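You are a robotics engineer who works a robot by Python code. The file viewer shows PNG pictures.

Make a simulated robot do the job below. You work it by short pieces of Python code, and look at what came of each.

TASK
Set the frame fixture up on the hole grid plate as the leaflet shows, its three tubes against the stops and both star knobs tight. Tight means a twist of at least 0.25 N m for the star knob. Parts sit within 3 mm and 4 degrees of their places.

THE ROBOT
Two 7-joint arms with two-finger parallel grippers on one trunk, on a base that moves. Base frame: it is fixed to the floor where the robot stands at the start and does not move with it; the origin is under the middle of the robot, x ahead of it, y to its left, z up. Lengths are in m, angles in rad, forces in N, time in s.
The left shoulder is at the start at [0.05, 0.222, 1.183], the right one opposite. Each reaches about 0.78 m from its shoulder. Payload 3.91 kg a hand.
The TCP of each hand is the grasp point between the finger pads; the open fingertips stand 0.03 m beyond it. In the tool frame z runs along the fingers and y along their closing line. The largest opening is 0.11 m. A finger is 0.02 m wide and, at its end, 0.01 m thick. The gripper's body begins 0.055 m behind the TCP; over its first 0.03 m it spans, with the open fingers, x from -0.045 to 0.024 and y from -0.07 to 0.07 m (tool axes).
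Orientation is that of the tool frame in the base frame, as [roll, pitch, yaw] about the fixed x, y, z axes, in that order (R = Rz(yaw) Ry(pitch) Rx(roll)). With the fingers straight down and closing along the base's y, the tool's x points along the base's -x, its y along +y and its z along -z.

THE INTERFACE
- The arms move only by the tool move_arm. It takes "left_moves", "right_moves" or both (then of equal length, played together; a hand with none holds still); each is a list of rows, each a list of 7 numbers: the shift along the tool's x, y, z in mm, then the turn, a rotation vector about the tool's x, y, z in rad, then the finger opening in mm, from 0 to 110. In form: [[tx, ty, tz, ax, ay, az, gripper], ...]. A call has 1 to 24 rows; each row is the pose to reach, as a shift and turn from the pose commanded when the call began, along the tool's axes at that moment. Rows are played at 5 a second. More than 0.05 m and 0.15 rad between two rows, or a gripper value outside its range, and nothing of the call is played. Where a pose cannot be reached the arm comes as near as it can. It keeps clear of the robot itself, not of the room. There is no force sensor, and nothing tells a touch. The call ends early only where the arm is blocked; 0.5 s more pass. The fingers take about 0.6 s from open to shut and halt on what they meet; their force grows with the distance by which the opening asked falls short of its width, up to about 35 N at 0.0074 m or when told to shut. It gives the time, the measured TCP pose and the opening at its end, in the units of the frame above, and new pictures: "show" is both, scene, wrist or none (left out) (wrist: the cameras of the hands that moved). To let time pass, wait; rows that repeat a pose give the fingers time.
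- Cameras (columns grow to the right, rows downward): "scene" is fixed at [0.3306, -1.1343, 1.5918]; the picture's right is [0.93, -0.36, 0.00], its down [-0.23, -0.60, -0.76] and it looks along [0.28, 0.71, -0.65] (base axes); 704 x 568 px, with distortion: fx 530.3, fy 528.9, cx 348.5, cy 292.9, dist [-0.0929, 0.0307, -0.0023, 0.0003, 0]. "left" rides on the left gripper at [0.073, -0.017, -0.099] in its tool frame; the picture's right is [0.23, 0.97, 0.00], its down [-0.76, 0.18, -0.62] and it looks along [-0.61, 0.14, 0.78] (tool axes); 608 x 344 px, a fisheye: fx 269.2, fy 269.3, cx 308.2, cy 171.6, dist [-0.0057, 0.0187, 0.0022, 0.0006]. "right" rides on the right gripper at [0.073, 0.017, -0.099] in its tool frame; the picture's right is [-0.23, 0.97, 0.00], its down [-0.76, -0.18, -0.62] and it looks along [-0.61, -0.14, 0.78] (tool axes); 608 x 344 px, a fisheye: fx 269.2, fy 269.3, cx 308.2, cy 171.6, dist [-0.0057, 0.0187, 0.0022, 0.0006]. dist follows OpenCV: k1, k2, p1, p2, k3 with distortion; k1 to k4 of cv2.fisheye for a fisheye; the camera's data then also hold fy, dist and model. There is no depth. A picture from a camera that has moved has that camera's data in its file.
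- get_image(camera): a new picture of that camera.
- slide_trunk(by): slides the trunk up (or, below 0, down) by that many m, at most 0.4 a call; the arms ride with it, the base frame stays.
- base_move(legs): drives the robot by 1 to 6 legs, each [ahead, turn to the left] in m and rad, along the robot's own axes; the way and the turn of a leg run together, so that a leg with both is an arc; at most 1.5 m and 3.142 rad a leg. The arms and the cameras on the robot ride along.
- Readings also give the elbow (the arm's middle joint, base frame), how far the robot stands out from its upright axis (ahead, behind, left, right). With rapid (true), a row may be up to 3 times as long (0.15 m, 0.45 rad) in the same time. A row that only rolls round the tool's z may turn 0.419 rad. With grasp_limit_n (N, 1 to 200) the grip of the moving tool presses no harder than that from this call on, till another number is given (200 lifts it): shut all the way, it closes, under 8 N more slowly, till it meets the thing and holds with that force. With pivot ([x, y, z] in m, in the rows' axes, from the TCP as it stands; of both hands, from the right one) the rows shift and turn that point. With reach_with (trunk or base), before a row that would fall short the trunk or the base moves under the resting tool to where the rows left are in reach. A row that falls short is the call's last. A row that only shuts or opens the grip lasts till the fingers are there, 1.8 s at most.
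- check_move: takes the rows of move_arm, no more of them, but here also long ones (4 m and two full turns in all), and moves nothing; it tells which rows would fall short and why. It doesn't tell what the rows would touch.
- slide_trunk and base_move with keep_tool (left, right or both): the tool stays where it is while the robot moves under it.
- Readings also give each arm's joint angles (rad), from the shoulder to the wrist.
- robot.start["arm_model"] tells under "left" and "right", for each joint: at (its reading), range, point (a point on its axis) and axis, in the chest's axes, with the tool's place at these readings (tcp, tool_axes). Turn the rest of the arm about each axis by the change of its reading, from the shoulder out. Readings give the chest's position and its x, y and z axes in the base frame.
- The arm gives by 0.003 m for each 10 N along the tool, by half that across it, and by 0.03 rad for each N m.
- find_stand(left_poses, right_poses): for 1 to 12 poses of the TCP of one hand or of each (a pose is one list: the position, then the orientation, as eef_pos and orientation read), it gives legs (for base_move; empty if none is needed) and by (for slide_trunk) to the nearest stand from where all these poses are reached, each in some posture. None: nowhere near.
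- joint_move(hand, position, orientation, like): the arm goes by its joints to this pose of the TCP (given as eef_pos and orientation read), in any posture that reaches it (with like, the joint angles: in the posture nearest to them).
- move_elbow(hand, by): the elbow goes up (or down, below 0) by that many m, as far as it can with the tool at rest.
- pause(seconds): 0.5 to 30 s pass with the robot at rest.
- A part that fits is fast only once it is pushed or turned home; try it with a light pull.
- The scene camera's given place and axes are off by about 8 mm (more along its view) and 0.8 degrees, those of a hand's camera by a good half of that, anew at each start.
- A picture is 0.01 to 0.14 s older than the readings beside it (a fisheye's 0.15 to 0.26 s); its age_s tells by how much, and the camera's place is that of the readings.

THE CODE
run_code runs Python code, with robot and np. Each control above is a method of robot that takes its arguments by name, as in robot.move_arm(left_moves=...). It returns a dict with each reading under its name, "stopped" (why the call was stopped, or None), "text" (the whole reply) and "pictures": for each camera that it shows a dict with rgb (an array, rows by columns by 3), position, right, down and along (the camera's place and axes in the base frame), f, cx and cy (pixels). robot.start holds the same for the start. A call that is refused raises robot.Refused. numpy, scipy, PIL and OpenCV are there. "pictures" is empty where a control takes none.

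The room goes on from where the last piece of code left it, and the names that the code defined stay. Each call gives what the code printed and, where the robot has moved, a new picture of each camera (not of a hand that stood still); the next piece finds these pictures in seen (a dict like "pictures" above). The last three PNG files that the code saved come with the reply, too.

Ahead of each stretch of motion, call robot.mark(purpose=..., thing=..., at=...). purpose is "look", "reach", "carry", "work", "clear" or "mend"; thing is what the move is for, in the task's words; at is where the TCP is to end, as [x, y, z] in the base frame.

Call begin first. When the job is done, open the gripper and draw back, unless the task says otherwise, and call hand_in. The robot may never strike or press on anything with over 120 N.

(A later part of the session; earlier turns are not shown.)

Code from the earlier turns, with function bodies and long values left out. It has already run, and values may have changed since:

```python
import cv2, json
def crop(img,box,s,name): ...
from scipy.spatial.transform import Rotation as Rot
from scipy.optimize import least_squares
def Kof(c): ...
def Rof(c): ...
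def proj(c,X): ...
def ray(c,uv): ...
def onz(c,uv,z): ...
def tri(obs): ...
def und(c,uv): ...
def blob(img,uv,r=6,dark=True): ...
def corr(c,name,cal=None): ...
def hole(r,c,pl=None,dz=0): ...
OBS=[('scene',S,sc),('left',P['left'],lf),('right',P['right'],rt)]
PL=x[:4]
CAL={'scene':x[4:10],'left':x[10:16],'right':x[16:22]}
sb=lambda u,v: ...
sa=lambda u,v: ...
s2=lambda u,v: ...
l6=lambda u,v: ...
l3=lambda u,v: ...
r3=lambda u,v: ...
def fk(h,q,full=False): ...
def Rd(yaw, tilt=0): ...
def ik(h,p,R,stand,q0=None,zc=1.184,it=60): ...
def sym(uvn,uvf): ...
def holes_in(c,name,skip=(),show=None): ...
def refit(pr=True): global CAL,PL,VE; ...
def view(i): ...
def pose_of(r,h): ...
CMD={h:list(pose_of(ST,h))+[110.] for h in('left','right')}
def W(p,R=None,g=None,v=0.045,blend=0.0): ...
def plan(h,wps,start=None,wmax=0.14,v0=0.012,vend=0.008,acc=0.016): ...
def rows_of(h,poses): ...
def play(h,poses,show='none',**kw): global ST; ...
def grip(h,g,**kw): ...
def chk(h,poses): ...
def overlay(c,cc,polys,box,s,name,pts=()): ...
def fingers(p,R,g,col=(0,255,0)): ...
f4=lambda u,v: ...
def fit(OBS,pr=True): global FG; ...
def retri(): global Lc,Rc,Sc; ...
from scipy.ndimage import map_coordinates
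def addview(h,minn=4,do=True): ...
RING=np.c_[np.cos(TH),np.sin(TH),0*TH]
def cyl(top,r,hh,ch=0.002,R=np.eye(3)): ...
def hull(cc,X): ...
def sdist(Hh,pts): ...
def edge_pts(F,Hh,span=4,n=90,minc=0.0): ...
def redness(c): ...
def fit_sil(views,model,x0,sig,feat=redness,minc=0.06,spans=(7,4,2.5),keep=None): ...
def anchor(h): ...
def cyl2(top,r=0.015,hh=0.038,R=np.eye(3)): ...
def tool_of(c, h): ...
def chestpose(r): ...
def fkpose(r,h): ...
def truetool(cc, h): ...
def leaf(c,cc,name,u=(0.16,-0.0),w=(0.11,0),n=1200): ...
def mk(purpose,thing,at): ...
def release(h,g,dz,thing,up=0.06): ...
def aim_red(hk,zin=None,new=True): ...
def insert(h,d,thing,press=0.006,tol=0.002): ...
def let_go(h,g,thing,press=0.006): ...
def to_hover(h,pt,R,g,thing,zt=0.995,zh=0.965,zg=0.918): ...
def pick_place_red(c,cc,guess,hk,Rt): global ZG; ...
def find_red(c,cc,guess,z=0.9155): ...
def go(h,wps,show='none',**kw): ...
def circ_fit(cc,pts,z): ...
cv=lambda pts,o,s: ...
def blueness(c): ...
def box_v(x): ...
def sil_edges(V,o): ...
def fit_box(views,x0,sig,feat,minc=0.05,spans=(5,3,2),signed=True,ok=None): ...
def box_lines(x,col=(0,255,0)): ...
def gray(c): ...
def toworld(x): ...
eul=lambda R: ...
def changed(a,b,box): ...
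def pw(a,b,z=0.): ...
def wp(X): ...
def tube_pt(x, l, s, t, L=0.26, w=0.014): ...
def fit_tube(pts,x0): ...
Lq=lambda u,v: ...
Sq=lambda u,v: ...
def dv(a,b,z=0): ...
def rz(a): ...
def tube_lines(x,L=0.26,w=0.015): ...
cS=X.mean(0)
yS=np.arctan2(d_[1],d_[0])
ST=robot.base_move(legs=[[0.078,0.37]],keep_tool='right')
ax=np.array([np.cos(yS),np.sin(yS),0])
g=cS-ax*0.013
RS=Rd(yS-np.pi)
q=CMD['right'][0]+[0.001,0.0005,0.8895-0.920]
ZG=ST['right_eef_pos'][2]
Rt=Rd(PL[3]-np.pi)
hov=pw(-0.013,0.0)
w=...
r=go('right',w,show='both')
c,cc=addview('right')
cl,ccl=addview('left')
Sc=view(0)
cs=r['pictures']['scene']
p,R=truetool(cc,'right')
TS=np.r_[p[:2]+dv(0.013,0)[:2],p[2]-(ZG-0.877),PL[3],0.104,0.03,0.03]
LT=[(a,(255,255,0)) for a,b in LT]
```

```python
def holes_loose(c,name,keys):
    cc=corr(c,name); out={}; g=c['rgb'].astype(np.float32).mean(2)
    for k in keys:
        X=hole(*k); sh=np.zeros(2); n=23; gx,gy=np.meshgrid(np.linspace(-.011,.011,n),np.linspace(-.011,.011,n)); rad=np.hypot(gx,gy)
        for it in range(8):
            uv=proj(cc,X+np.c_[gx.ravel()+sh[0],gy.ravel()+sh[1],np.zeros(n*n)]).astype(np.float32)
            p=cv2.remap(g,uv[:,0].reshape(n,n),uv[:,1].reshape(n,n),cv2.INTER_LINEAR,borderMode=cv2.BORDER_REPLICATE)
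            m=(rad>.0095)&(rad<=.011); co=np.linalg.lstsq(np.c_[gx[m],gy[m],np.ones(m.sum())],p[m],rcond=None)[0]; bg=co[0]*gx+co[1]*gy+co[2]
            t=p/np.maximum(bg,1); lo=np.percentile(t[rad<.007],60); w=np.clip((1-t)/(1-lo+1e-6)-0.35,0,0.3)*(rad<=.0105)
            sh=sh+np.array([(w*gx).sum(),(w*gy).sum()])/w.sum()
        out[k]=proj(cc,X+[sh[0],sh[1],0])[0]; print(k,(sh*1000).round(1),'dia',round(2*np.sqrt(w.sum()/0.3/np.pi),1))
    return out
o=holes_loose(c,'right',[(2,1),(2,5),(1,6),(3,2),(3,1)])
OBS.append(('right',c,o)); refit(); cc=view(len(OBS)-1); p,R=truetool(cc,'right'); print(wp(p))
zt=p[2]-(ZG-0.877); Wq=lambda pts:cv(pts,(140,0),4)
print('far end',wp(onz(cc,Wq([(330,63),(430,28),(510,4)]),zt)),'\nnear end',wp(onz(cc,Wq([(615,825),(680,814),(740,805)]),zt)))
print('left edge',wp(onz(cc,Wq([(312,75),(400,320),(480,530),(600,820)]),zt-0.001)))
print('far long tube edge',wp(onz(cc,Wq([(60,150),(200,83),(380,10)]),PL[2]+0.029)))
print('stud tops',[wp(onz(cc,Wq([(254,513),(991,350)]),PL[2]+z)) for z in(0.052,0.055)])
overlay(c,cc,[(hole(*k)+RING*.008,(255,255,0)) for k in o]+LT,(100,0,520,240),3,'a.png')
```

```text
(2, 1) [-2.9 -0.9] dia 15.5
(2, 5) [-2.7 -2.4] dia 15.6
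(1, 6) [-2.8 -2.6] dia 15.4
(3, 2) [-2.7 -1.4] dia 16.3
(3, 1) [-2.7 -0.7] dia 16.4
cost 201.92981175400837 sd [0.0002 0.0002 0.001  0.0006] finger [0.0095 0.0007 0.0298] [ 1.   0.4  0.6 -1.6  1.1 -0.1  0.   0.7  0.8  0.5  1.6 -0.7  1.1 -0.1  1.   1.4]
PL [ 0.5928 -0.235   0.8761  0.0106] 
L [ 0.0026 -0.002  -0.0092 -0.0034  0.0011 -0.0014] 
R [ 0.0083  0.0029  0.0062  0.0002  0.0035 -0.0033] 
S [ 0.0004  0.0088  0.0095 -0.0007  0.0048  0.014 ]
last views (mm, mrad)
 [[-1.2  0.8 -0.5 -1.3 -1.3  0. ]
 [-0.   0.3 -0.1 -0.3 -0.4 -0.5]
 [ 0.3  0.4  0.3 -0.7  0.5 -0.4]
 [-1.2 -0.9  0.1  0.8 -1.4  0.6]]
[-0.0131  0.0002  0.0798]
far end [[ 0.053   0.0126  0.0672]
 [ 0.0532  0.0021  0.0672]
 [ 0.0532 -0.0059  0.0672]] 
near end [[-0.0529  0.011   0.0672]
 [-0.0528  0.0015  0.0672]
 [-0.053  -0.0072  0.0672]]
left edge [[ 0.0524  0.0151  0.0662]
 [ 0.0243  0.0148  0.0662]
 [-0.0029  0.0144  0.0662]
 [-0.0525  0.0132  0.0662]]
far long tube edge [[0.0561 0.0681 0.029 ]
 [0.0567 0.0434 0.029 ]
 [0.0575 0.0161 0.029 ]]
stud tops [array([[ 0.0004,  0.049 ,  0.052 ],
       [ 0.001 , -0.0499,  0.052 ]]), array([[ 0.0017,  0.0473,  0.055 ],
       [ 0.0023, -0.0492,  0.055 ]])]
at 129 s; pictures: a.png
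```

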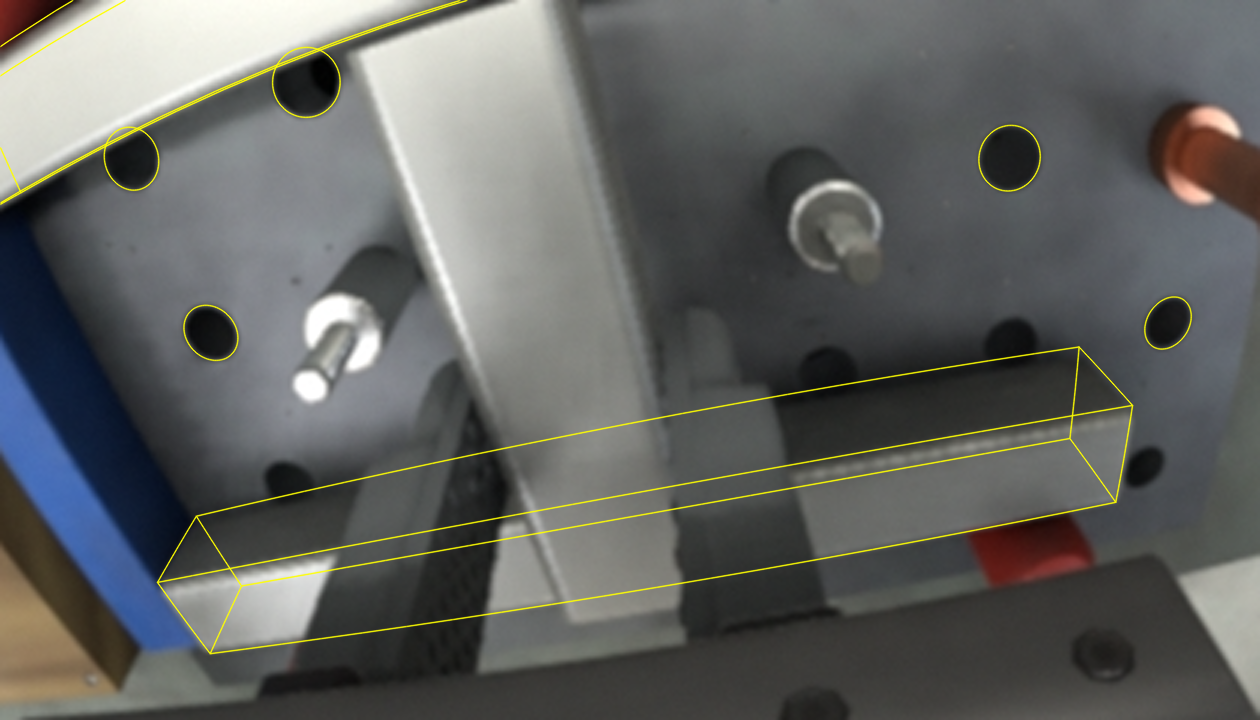

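```python
q=CMD['right'][0].copy(); R1=rz(-0.012)@CMD['right'][1]; z0=ST['right_eef_pos'][2]; mk('carry','short tube',pw(-0.013,0,0.042))
go('right',[W(q+dv(0,-0.0003,-0.018),R1,v=0.008)]); print(wp(ST['right_eef_pos']))
assert ST['right_eef_pos'][2]-(z0-0.018)<0.003
r=go('right',[W(q+dv(0,-0.0003,ZG+0.028-z0-0.001),v=0.009)],show='both'); print(wp(ST['right_eef_pos']))
c=robot.get_image(camera='right')['pictures']['right']; o=holes_loose(c,'right',[(2,1),(2,5),(1,6)])
OBS.append(('right',c,o)); refit(False); cc=view(len(OBS)-1); p,R=truetool(cc,'right'); print(wp(p),Rot.from_matrix(R@Rt.T).as_rotvec())
TS=np.r_[pw(0,0,0.03),PL[3],0.106,0.03,0.03]
LT=[(a,(255,255,0)) for a,b in tube_lines([0.07,0.008,0.03,0,0])+tube_lines([-0.07,0.008,0.03,0,0])]
overlay(c,cc,box_lines(TS)+LT,(140,0,460,240),4,'a.png')
```

```text
right 3 rows t 129.9 pos [ 0.5803 -0.2341  0.938 ] err mm [-0.3  1.  -0.6] mrad [ 2.  6. -3.] open 0.0297 q [ 1.53  0.26 -1.77  1.92 -1.68  1.38  1.96]
[-0.0124  0.001   0.0619]
right 4 rows t 130.7 pos [ 0.5803 -0.237   0.9189] err mm [-0.3 -1.9  3.1] mrad [ 2.  4. -3.] open 0.0297 q [ 1.49  0.25 -1.8   1.9  -1.72  1.36  1.96]
[-0.0125 -0.0019  0.0428]
(2, 1) [-0.4 -3.9] dia 15.2
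(2, 5) [-0.2  1.2] dia 15.3
(1, 6) [1.2 2.5] dia 15.1
[-0.0139 -0.0022  0.0439] [-0.0026  0.0032 -0.014 ]
at 131 s; pictures: scene, right, a.png
```

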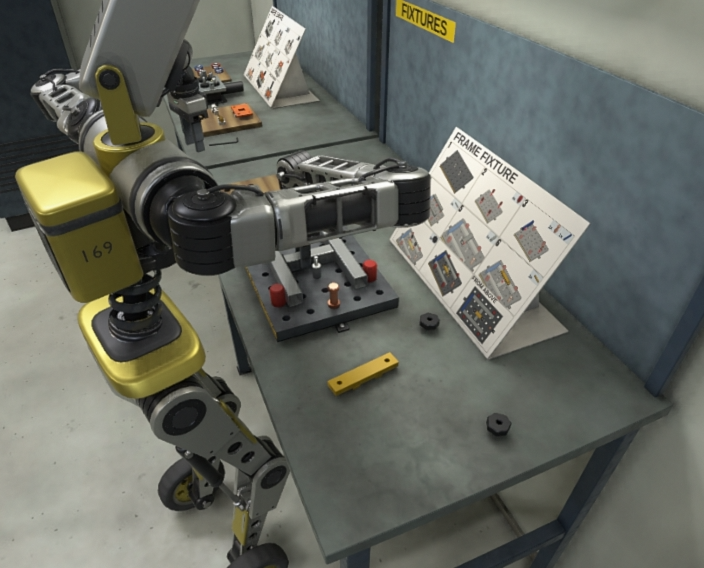

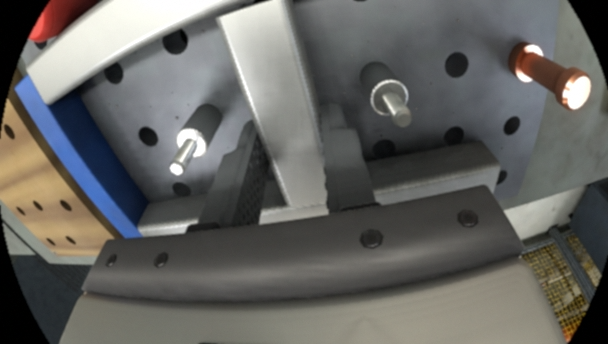

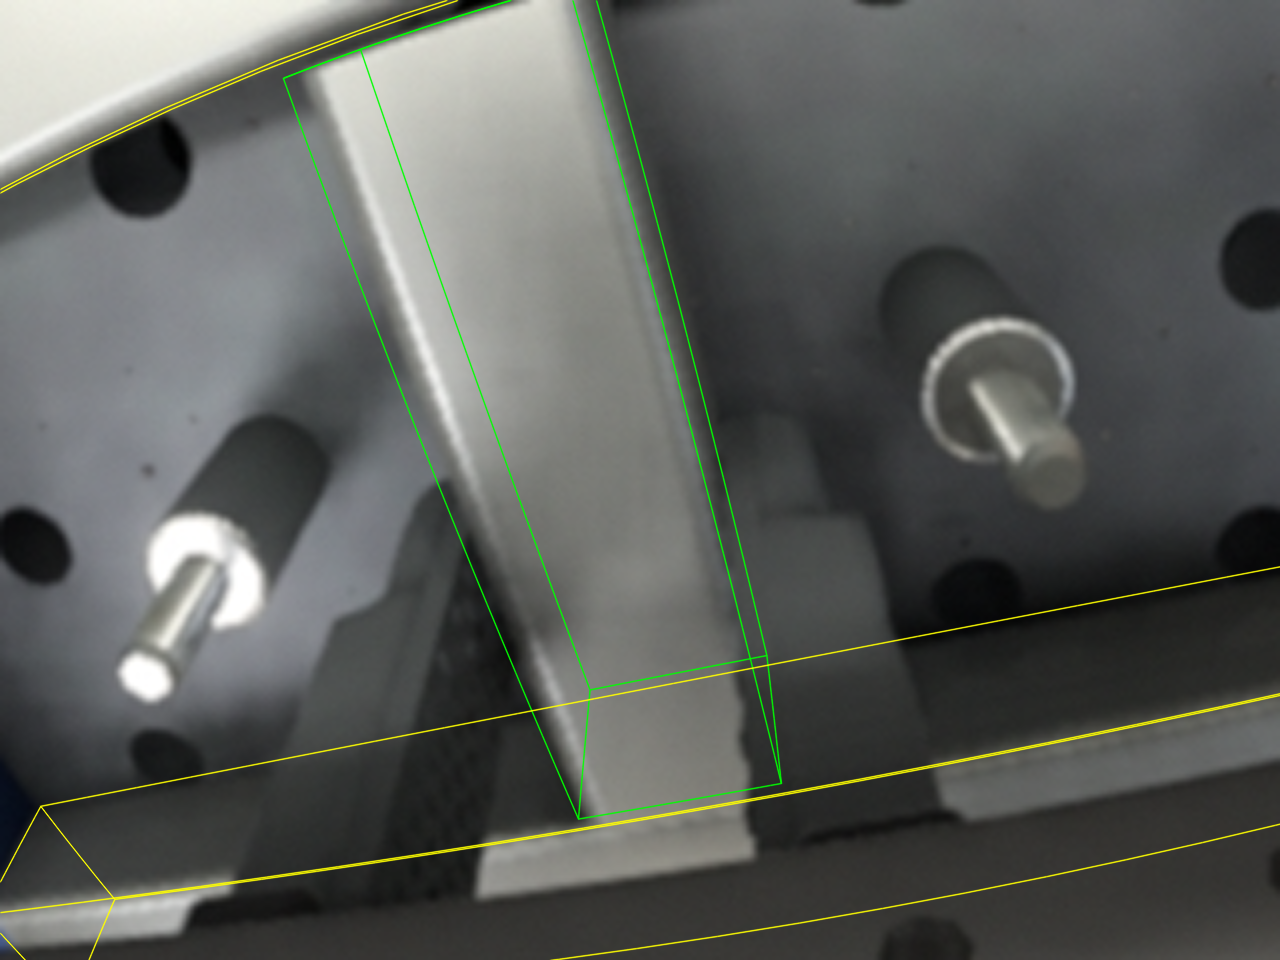

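```python
OBS.pop(); refit(False)
q=CMD['right'][0]+dv(0,0.002,0.002); mk('work','short tube',pw(-0.013,0,0.042))
r=play('right',[[q,CMD['right'][1],0.]]*3,'both'); print(wp(ST['right_eef_pos']))
def pnp(c,name,o):
    X=np.array([hole(*k) for k in o]); U=np.array(list(o.values()))
    f=lambda e:np.r_[((proj(corr(c,name,{name:CAL[name]+e}),X)-U)/0.3).ravel(),e/np.array([.004]*3+[.002]*3)]
    s=least_squares(f,np.zeros(6),x_scale=.001); print('pnp',(s.x*1000).round(1),'rms',np.sqrt(np.mean(s.fun[:-6]**2))*.3); return corr(c,name,{name:CAL[name]+s.x})
c=robot.get_image(camera='right')['pictures']['right']; o=holes_loose(c,'right',[(2,1),(2,5),(1,6),(3,1)])
cc=pnp(c,'right',o); p,R=truetool(cc,'right'); print(wp(p),Rot.from_matrix(R@Rt.T).as_rotvec())
TS=np.r_[pw(0,0,0.03),PL[3],0.106,0.03,0.03]
LT=[(a,(255,255,0)) for a,b in tube_lines([0.07,0.008,0.03,0,0])+tube_lines([-0.07,0.008,0.03,0,0])]
overlay(c,cc,box_lines(TS)+LT,(140,0,460,240),4,'a.png')
Sc=view(0); overlay(r['pictures']['scene'],Sc,box_lines(TS)+LT,(265,215,365,295),10,'b.png')
```

```text
right 3 rows t 131.4 pos [ 0.5805 -0.2336  0.9181] err mm [-0.  -0.5  0.3] mrad [ 2.  4. -3.] open 0.0297 q [ 1.49  0.25 -1.8   1.89 -1.72  1.36  1.96]
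[-0.0122  0.0015  0.042 ]
(2, 1) [-0.6  1. ] dia 15.6
(2, 5) [-0.4 -1.2] dia 15.8
(1, 6) [-0.7 -1.4] dia 15.5
(3, 1) [-0.3  1.3] dia 16.4
pnp [-0.3 -0.9  1.1 -0.6 -0.   1.3] rms 0.13052838194376945
[-0.0129 -0.0001  0.0415] [-0.0021  0.0026 -0.0161]
at 131 s; pictures: scene, a.png, b.png
```

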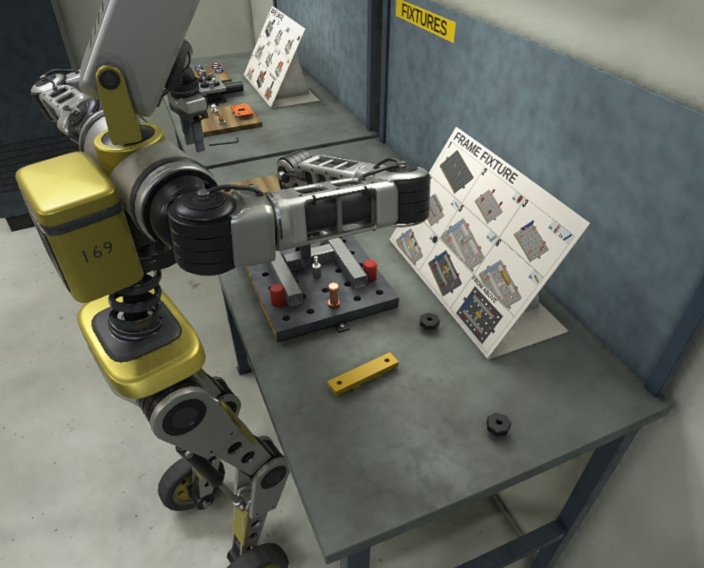

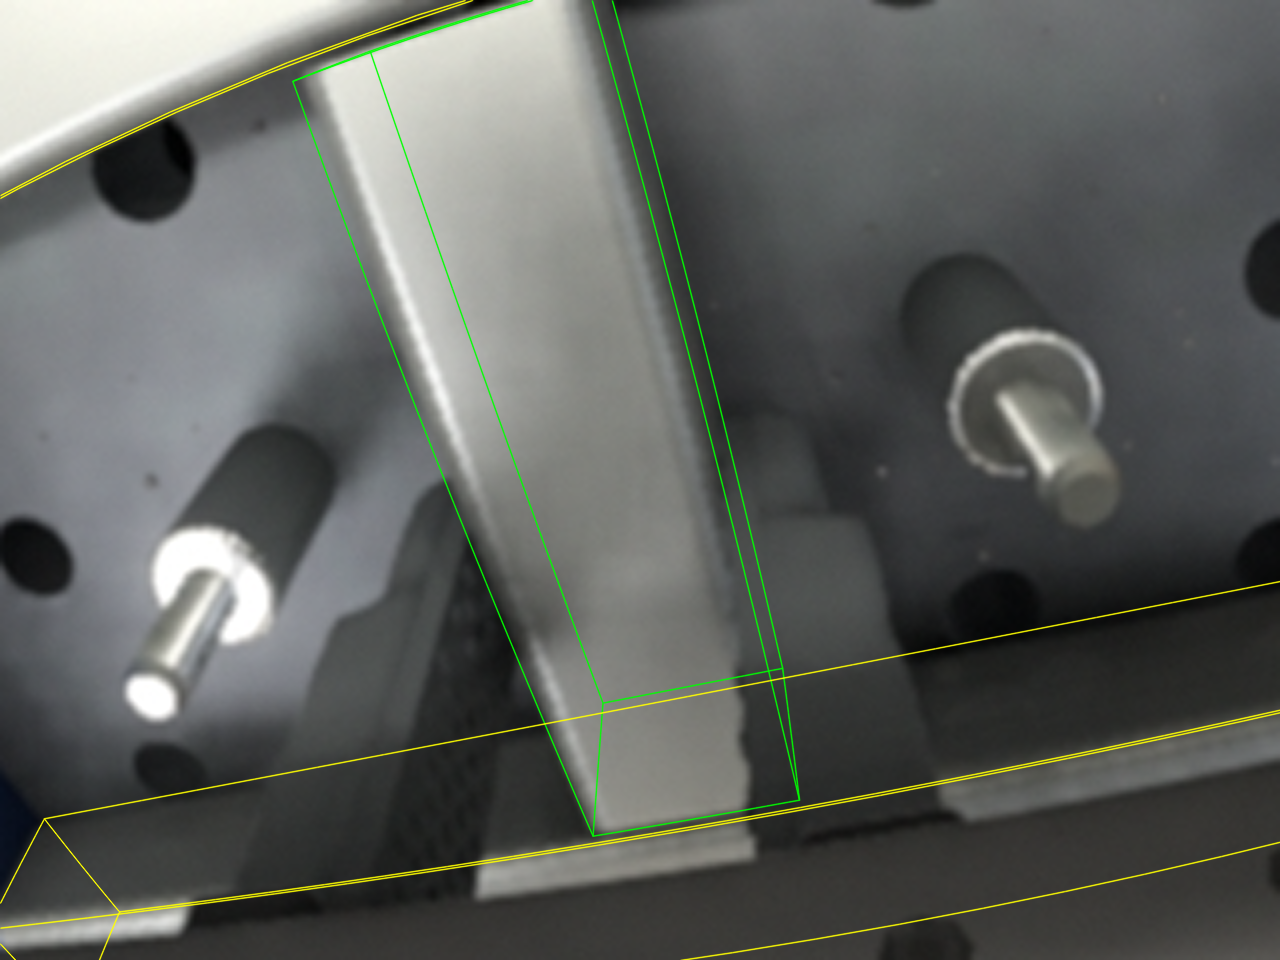

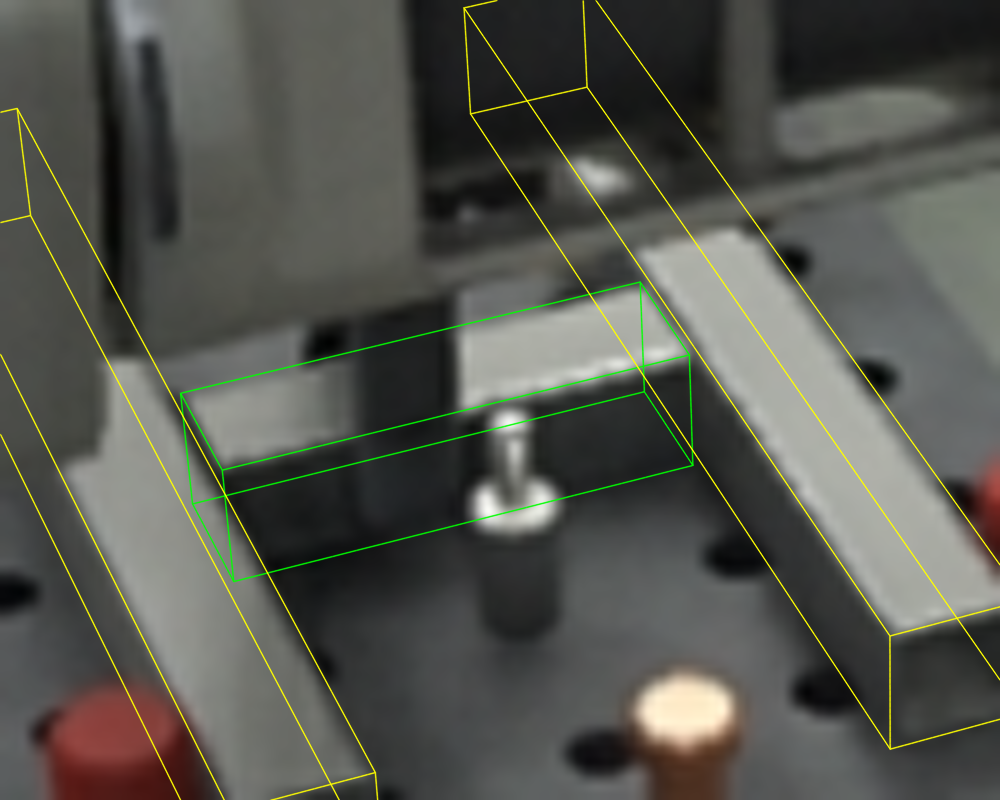

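```python
def yellow(c):
    I=c['rgb'].astype(float); return (I[...,0]-I[...,2])/(I[...,0]+I[...,2]+10)
TP=retri(); cB=(TP['bar h1']+TP['bar h2'])/2; d_=TP['bar h2']-TP['bar h1']; yB=np.arctan2(d_[1],d_[0]); print(cB,yB,np.linalg.norm(d_))
X=onz(Sc,[sa(405,490)[1],sa(456,553)[1],sa(833,372)[1],sa(780,312)[1]],cB[2]); print(X,np.linalg.norm(X-np.roll(X,1,0),axis=1))
for uv,ref in((sa(457,577)[1],X[1]),(sa(565,540)[1],None),(sa(600,523)[1],None),(sa(697,475)[1],None),(sa(728,460)[1],None)):
    v=ray(Sc,uv)[0]; n_=np.cross(X[2]-X[1],[0,0,1]); Y=Sc['position']+v*((X[1]-Sc['position'])@n_)/(v@n_); print('along',(Y-cB)@d_/np.linalg.norm(d_),'dz',Y[2]-cB[2])
q=CMD['right'][0].copy(); mk('clear','short tube',q+[0,0,0.07])
grip('right',39)
RB=Rd(yB-np.pi); mk('reach','clamp bar',[cB[0],cB[1],0.89])
w=[W(q+[0,0,0.075],v=0.025,blend=0.025),W([0.615,-0.44,0.985],RB,52,blend=0.05),W([cB[0]+0.004,cB[1]+0.004,0.935],blend=0.015,v=0.035),W([cB[0],cB[1],0.912],v=0.012)]
chk('right',plan('right',w))
```

```text
[ 0.5838 -0.5602  0.8658] 0.15555895757648053 0.0999043477860913
[[ 0.5163 -0.5586  0.8658]
 [ 0.5217 -0.586   0.8658]
 [ 0.6514 -0.5641  0.8658]
 [ 0.6472 -0.5356  0.8658]] [0.1329 0.028  0.1315 0.0289]
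along -0.06541862123085014 dz -0.01089191868251227
along -0.028946251004304157 dz -0.01775176640734344
along -0.016809442157277015 dz -0.01773278606122497
along 0.017462863373049073 dz -0.01730984709529715
along 0.028625081529771376 dz -0.017346203348604816
right 1 rows t 132.0 pos [ 0.5805 -0.2335  0.9183] err mm [-0.  -0.4  0.5] mrad [ 2.  4. -3.] open 0.0394 q [ 1.49  0.25 -1.8   1.89 -1.72  1.36  1.96]
every row is in reach
at 132 s; pictures: scene, right
```

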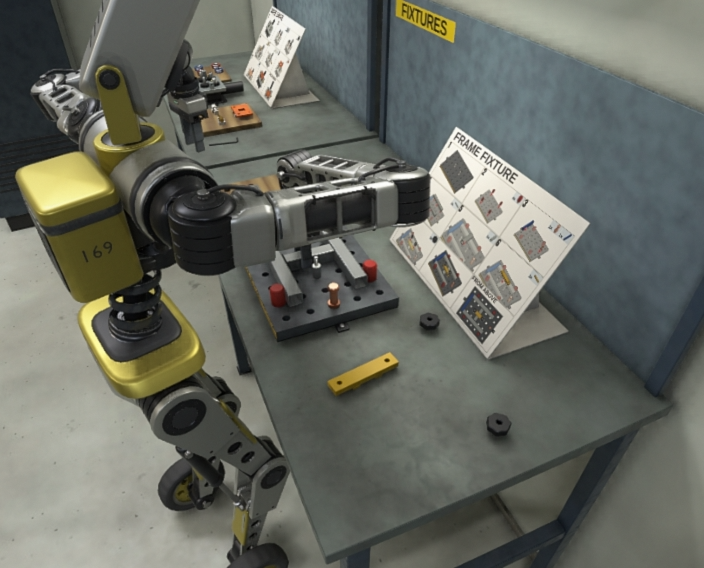

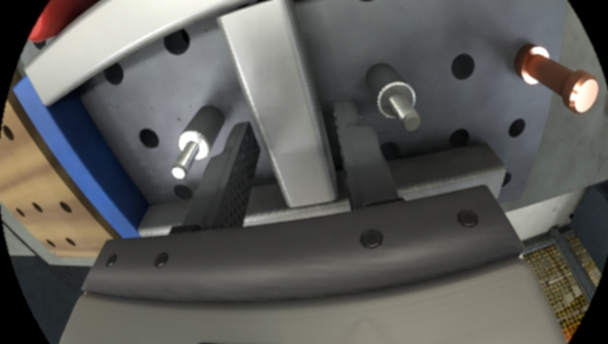

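```python
def go(h,wps,show='none',**kw):
    ps=plan(h,wps)
    if show!='none':
        a,b=(ps[-2] if len(ps)>1 else CMD[h]),ps[-1]
        ps=ps[:-1]+[[b[0]+k*(a[0]-b[0]),b[1],b[2]] for k in(0.2,0.02)]+[b]
    return play(h,ps,show,**kw)
r=go('right',w,show='both'); c=r['pictures']['right']; cc=corr(c,'right'); cs=r['pictures']['scene']; print(ST['chest position'])
BB=np.r_[cB,yB,0.132,0.028,0.012]
overlay(c,cc,box_lines(BB)+[(TP[k]+RING*0.005,(255,0,0)) for k in('bar h1','bar h2')],(160,0,420,240),5,'a.png')
p,R=truetool(cc,'right'); print(p)
B2,e,n=fit_box([(c,cc)],BB,[.005,.005,.004,.03,1e-5,1e-5,1e-5],yellow); print(B2,e,n)
```

```text
right 16 rows t 135.4 pos [ 0.5824 -0.5616  0.9126] err mm [-1.4 -1.4  0.6] mrad [-1.  5. -4.] open 0.0524 q [ 1.43  1.57 -1.9   2.46 -1.94  1.28  1.06]
[0.2622, -0.3324, 1.2]
[ 0.5816 -0.5637  0.9118]
[ 0.5874 -0.5615  0.8684  0.1638  0.132   0.028   0.012 ] 0.10346966317063322 109
at 135 s; pictures: scene, right, a.png
```

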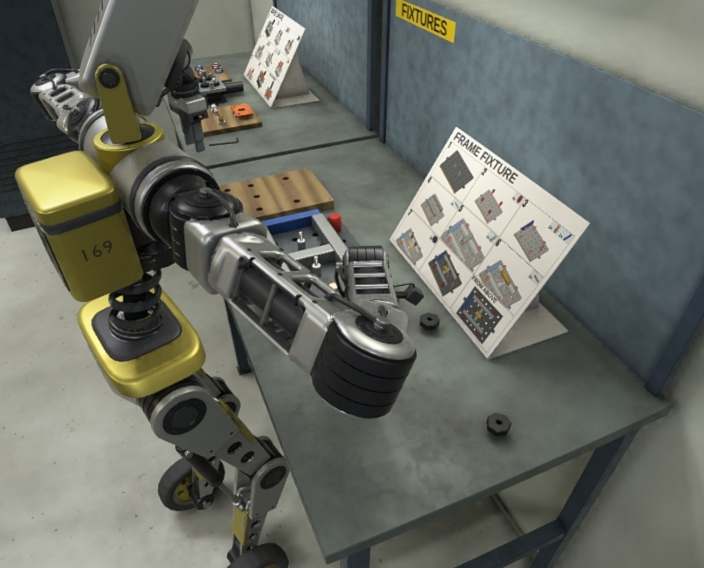

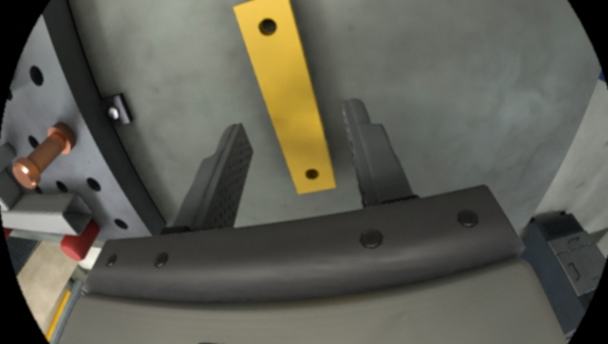

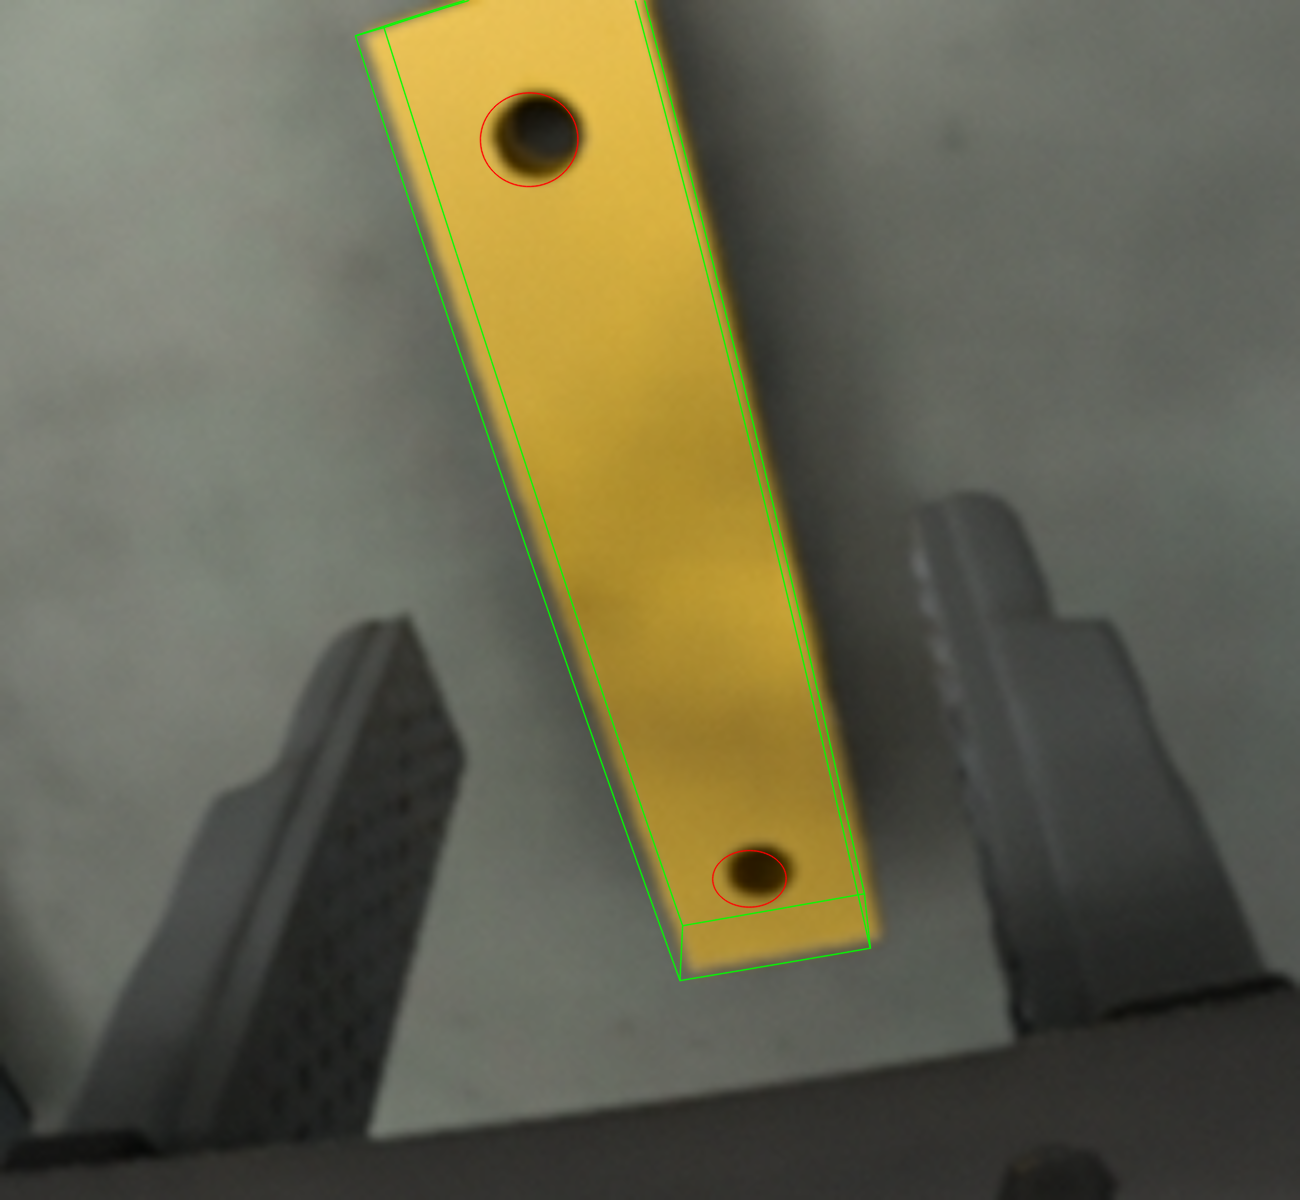

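```python
def bar_from(cc,uv,z0):
    s=least_squares(lambda z:np.linalg.norm(np.diff(onz(cc,uv,z[0]),axis=0))-0.1,[z0],x_scale=.001); X=onz(cc,uv,s.x[0]); return X
uv=np.array([blob(c['rgb'],(267.5,26.5),13),blob(c['rgb'],(311.8,173.6),10)]); print(uv,cv([(540,134),(761,870)],(160,0),5))
X=bar_from(cc,cv([(540,134),(761,870)],(160,0),5),0.866); cb=X.mean(0); yb=np.arctan2(*(X[0]-X[1])[1::-1]); print(X,cb-p,yb,Rot.from_matrix(R@RB.T).as_rotvec())
d=cb-p; q=CMD['right'][0]+[d[0]*0.8,d[1]*0.8,0.8905-0.9122]; R1=rz(yb-yB+0.003)@RB
go('right',[W(q,R1,44,v=0.01)]); assert abs(ST['right_eef_pos'][2]-0.8905)<0.003
grip('right',0); assert 0.025<ST['right_opening']<0.031
ZG=ST['right_eef_pos'][2]; Rt=Rd(PL[3]-np.pi/2)
hov=pw(0,0); hov[2]=ZG+0.028+0.060
w=[W(q+[0.003,0.003,0.028],v=0.018,blend=0.012),W([0.63,-0.50,0.975],Rd(-2.6),blend=0.04),W([hov[0],hov[1],0.997],Rt,blend=0.015),W(hov,v=0.012)]
chk('right',plan('right',w)); mk('carry','clamp bar',pw(0,0,0.067))
```

```text
[[267.1695  26.5066]
 [311.4855 173.669 ]] [[267.6  26.4]
 [311.8 173.6]]
[[ 0.6333 -0.5534  0.8639]
 [ 0.5347 -0.5697  0.8639]] [ 0.0024  0.0022 -0.0479] 0.16325576300685515 [-0.0023  0.0031 -0.0015]
right 3 rows t 136.7 pos [ 0.5852 -0.5587  0.8901] err mm [-0.5 -0.2 -0.2] mrad [-4. -2. -3.] open 0.0444 q [ 1.37  1.52 -1.93  2.42 -2.02  1.23  1.1 ]
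right 1 rows t 137.4 pos [ 0.5852 -0.5588  0.8901] err mm [-0.5 -0.3 -0.2] mrad [-7. -0. -4.] open 0.0275 q [ 1.37  1.52 -1.93  2.42 -2.02  1.23  1.1 ]
every row is in reach
at 137 s; pictures: scene, right
```

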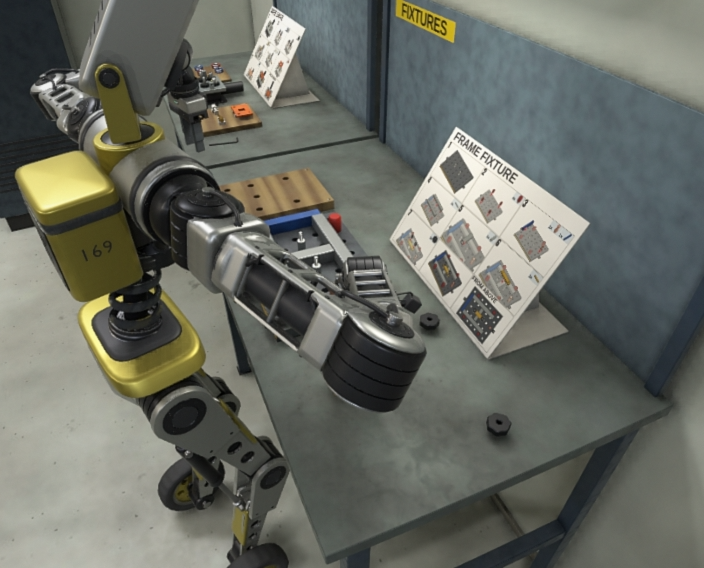

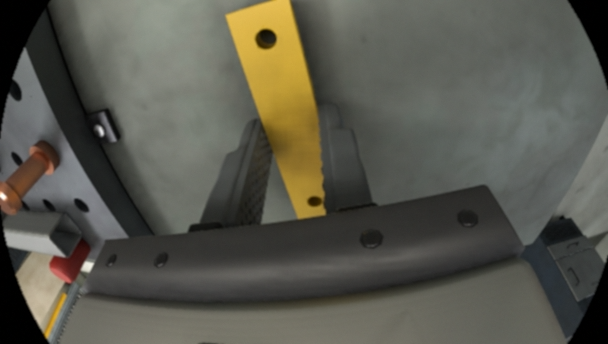

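```python
VG=seen['right']; hov[2]=ZG+0.028+0.053; w[-1]=W(hov,v=0.012)
r=go('right',w,show='both'); c=r['pictures']['right']; cs=r['pictures']['scene']; cc=corr(c,'right')
p,R=truetool(cc,'right'); print(wp(p),wp(ST['right_eef_pos']),Rot.from_matrix(R@Rt.T).as_rotvec())
overlay(c,cc,[(hole(i,j)+RING*.008,(255,255,0)) for i in range(5) for j in range(1,7)],(60,0,560,240),3,'a.png')
crop(cs['rgb'],(265,205,365,295),10,'b.png')
cl=robot.get_image(camera='left')['pictures']['left']; crop(cl['rgb'],(0,20,130,150),8,'c.png')
```

```text
right 17 rows t 141.1 pos [ 0.5933 -0.2354  0.9707] err mm [ 0.5 -0.4 -0.4] mrad [-3.  2.  1.] open 0.0275 q [ 1.59  0.28 -1.73  1.91 -1.61  1.42  0.34]
[-0.0003 -0.0009  0.0936] [ 0.0005 -0.0004  0.0946] [ 0.0001 -0.0003 -0.0002]
at 141 s; pictures: scene, right, a.png, b.png, c.png
```

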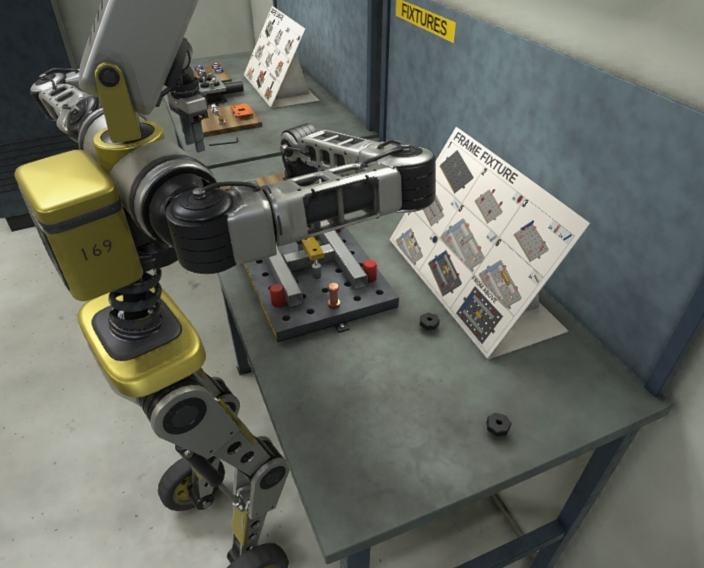

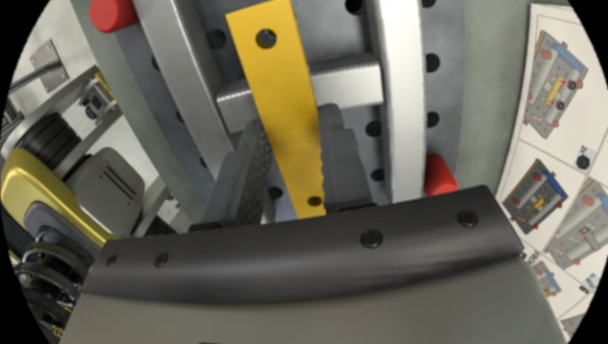

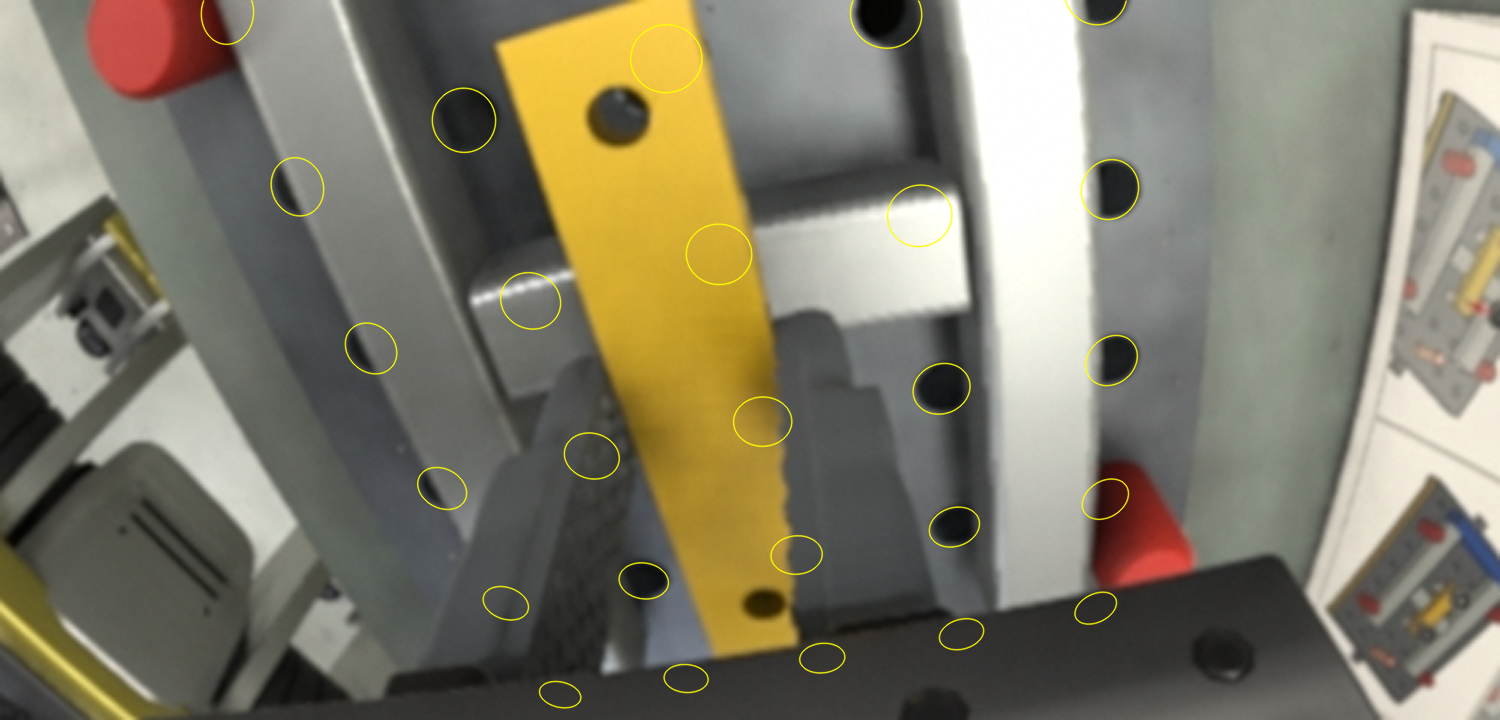

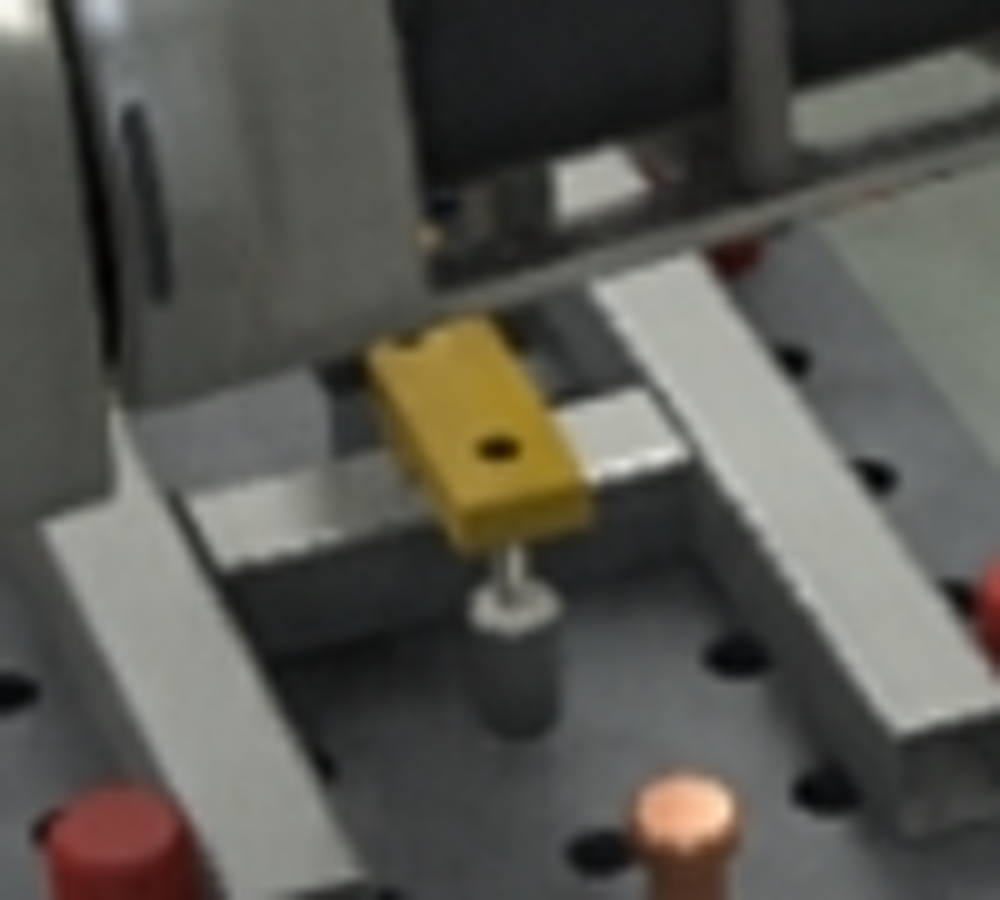

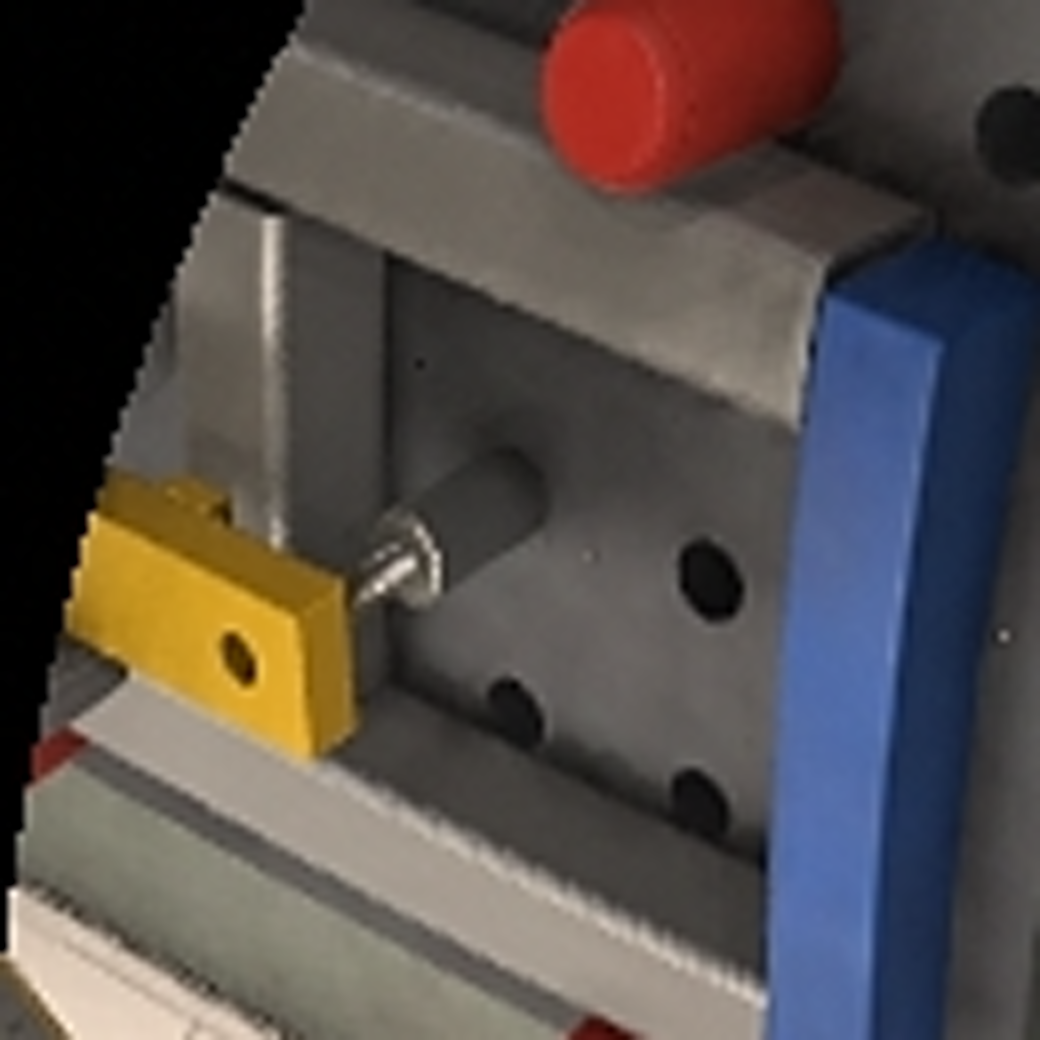

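```python
o=holes_loose(c,'right',[(3,4),(3,5),(1,5),(1,2),(3,2)]); o.pop((1,2))
cc=pnp(c,'right',o); ol=holes_loose(cl,'left',[(2,1),(0,0),(0,2)]); ccl=pnp(cl,'left',ol); Sc=view(0)
def hole_c(c,uv,r):
    F=yellow(c); I=c['rgb'].astype(float)[...,0]; u=np.array(uv,float); pts=[]
    for t in np.linspace(0,2*np.pi,32,endpoint=False):
        n=np.array([np.cos(t),np.sin(t)]); a=np.arange(1,r,.1); q=u+a[:,None]*n
        f=map_coordinates(I,[q[:,1],q[:,0]],order=3,prefilter=False); pts.append(q[np.gradient(f).argmax()])
    e=cv2.fitEllipse(np.float32(pts)); return np.array(e[0]),e[1]
hn,s1=hole_c(c,(266,38),15); hf,s2_=hole_c(c,(314.3,201),9); hs,_=hole_c(cs,cv([(497,447)],(265,205),10)[0],4); hl,_=hole_c(cl,cv([(238,657)],(0,20),8)[0],5); print(hn,s1,hf,s2_,hs,hl)
XL,eL=tri([(cc,hn),(ccl,hl)]); XR,eR=tri([(cc,hf),(Sc,hs)]); print('left hole',wp(XL),eL,'right hole',wp(XR),eR)
print('by spacing',wp(bar_from(cc,np.array([hn,hf]),0.945)))
print('studs',wp(TP['stud L top']),wp(TP['stud R top']),wp(TP['stud L sh']),wp(TP['stud R shoulder']))
```

```text
(3, 4) [0.5 0.6] dia 15.5
(3, 5) [0.4 0.8] dia 15.1
(1, 5) [0.9 0.6] dia 15.7
(1, 2) [1.3 0.3] dia 15.8
(3, 2) [0.  3.1] dia 16.6
pnp [ 1.   0.5  3.3 -0.5 -3.5  2.4] rms 0.6037172381490479
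(2, 1) [-0.6  1.5] dia 15.9
(0, 0) [-0.4  1.2] dia 15.5
(0, 2) [-0.4  2. ] dia 16.0
pnp [-0.4  0.5 -1.2  0.2 -0.2 -0. ] rms 0.06411541281001487
[265.6728  38.4717] (20.02447509765625, 20.90459632873535) [314.2084 200.9514] (9.826751708984375, 13.835115432739258) [314.4259 249.4255] [ 29.4068 101.9281]
left hole [-0.0001  0.0472  0.0686] [array([ 0.4, -0.8]), array([-0.2, -0.2])] right hole [-0.001  -0.0504  0.0701] [array([-0.6, -0. ]), array([ 0.2, -0. ])]
by spacing [[-0.0007  0.0467  0.0672]
 [-0.0012 -0.0533  0.0672]]
studs [-0.0002  0.0481  0.0518] [ 0.0009 -0.0493  0.0504] [-0.0007  0.0492  0.0289] [ 0.0002 -0.0497  0.029 ]
at 141 s; pictures: none, as the robot has not moved
```

```python
o=holes_loose(c,'right',[(3,4),(3,5),(1,5),(1,2)])
cc=pnp(c,'right',o)
XL,eL=tri([(cc,hn),(ccl,hl)]); XR,eR=tri([(cc,hf),(Sc,hs)]); print('left hole',wp(XL),eL,'right hole',wp(XR),eR)
print('by spacing',wp(bar_from(cc,np.array([hn,hf]),0.945)))
for z in(0.069,0.070,0.071): print(z,wp(onz(cc,[hn,hf],PL[2]+z)),wp(onz(Sc,hs,PL[2]+z)),wp(onz(ccl,hl,PL[2]+z)))
overlay(c,cc,[(pw(0,0.05,0.052)+RING*.004,(0,255,0)),(pw(0,0.05,0.029)+RING*.004,(0,255,255))],(245,18,287,60),20,'a.png')
```

```text
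(3, 4) [0.5 0.6] dia 15.5
(3, 5) [0.4 0.8] dia 15.1
(1, 5) [0.9 0.6] dia 15.7
(1, 2) [1.3 0.3] dia 15.8
pnp [-0.8  0.9 -0.4  0.7  0.8 -0.9] rms 0.12408781364386816
left hole [-0.0016  0.0492  0.07  ] [array([ 0.2, -0.4]), array([-0.1, -0.1])] right hole [-0.0016 -0.0508  0.0705] [array([0.2, 0. ]), array([-0.,  0.])]
by spacing [[-0.0017  0.049   0.0702]
 [-0.0017 -0.051   0.0702]]
0.069 [[-0.0019  0.0489  0.069 ]
 [-0.002  -0.0521  0.069 ]] [[-0.0009 -0.0488  0.069 ]] [[-0.0004  0.0481  0.069 ]]
0.07 [[-0.0017  0.049   0.07  ]
 [-0.0018 -0.0512  0.07  ]] [[-0.0013 -0.0502  0.07  ]] [[-0.0015  0.0493  0.07  ]]
0.071 [[-0.0016  0.0491  0.071 ]
 [-0.0016 -0.0502  0.071 ]] [[-0.0017 -0.0515  0.071 ]] [[-0.0025  0.0506  0.071 ]]
at 141 s; pictures: a.png
```

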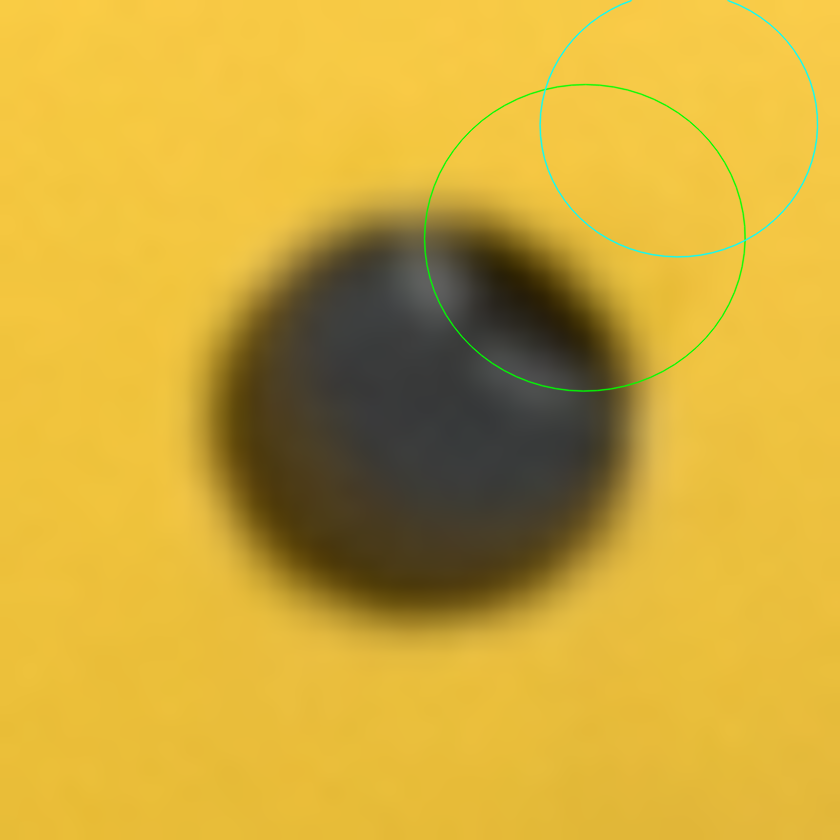

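```python
q=CMD['right'][0].copy(); z0=ST['right_eef_pos'][2]; mk('work','clamp bar',pw(0,0,0.067))
r=go('right',[W(q+dv(0.0017,0.0009,-0.003),v=0.004),W(q+dv(0.0017,0.0009,-0.0115),v=0.004)],show='both'); print(wp(ST['right_eef_pos']))
c=r['pictures']['right']; cs=r['pictures']['scene']; cl=robot.get_image(camera='left')['pictures']['left']
hn2,_=hole_c(c,hn,15); hf2,_=hole_c(c,hf,9); print(hn2-hn,hf2-hf)
crop(c['rgb'],(245,18,287,60),16,'a.png'); crop(cs['rgb'],(265,205,365,295),10,'b.png'); crop(cl['rgb'],(0,20,130,150),8,'c.png')
```

```text
right 6 rows t 142.4 pos [ 0.5936 -0.2334  0.9598] err mm [-0.8  0.7  0.2] mrad [-3.  2. -1.] open 0.0275 q [ 1.57  0.27 -1.74  1.9  -1.63  1.41  0.33]
[0.0009 0.0016 0.0837]
[ 0.0089 -0.0466] [-0.0299 -0.0127]
at 142 s; pictures: scene, right, a.png, b.png, c.png
```

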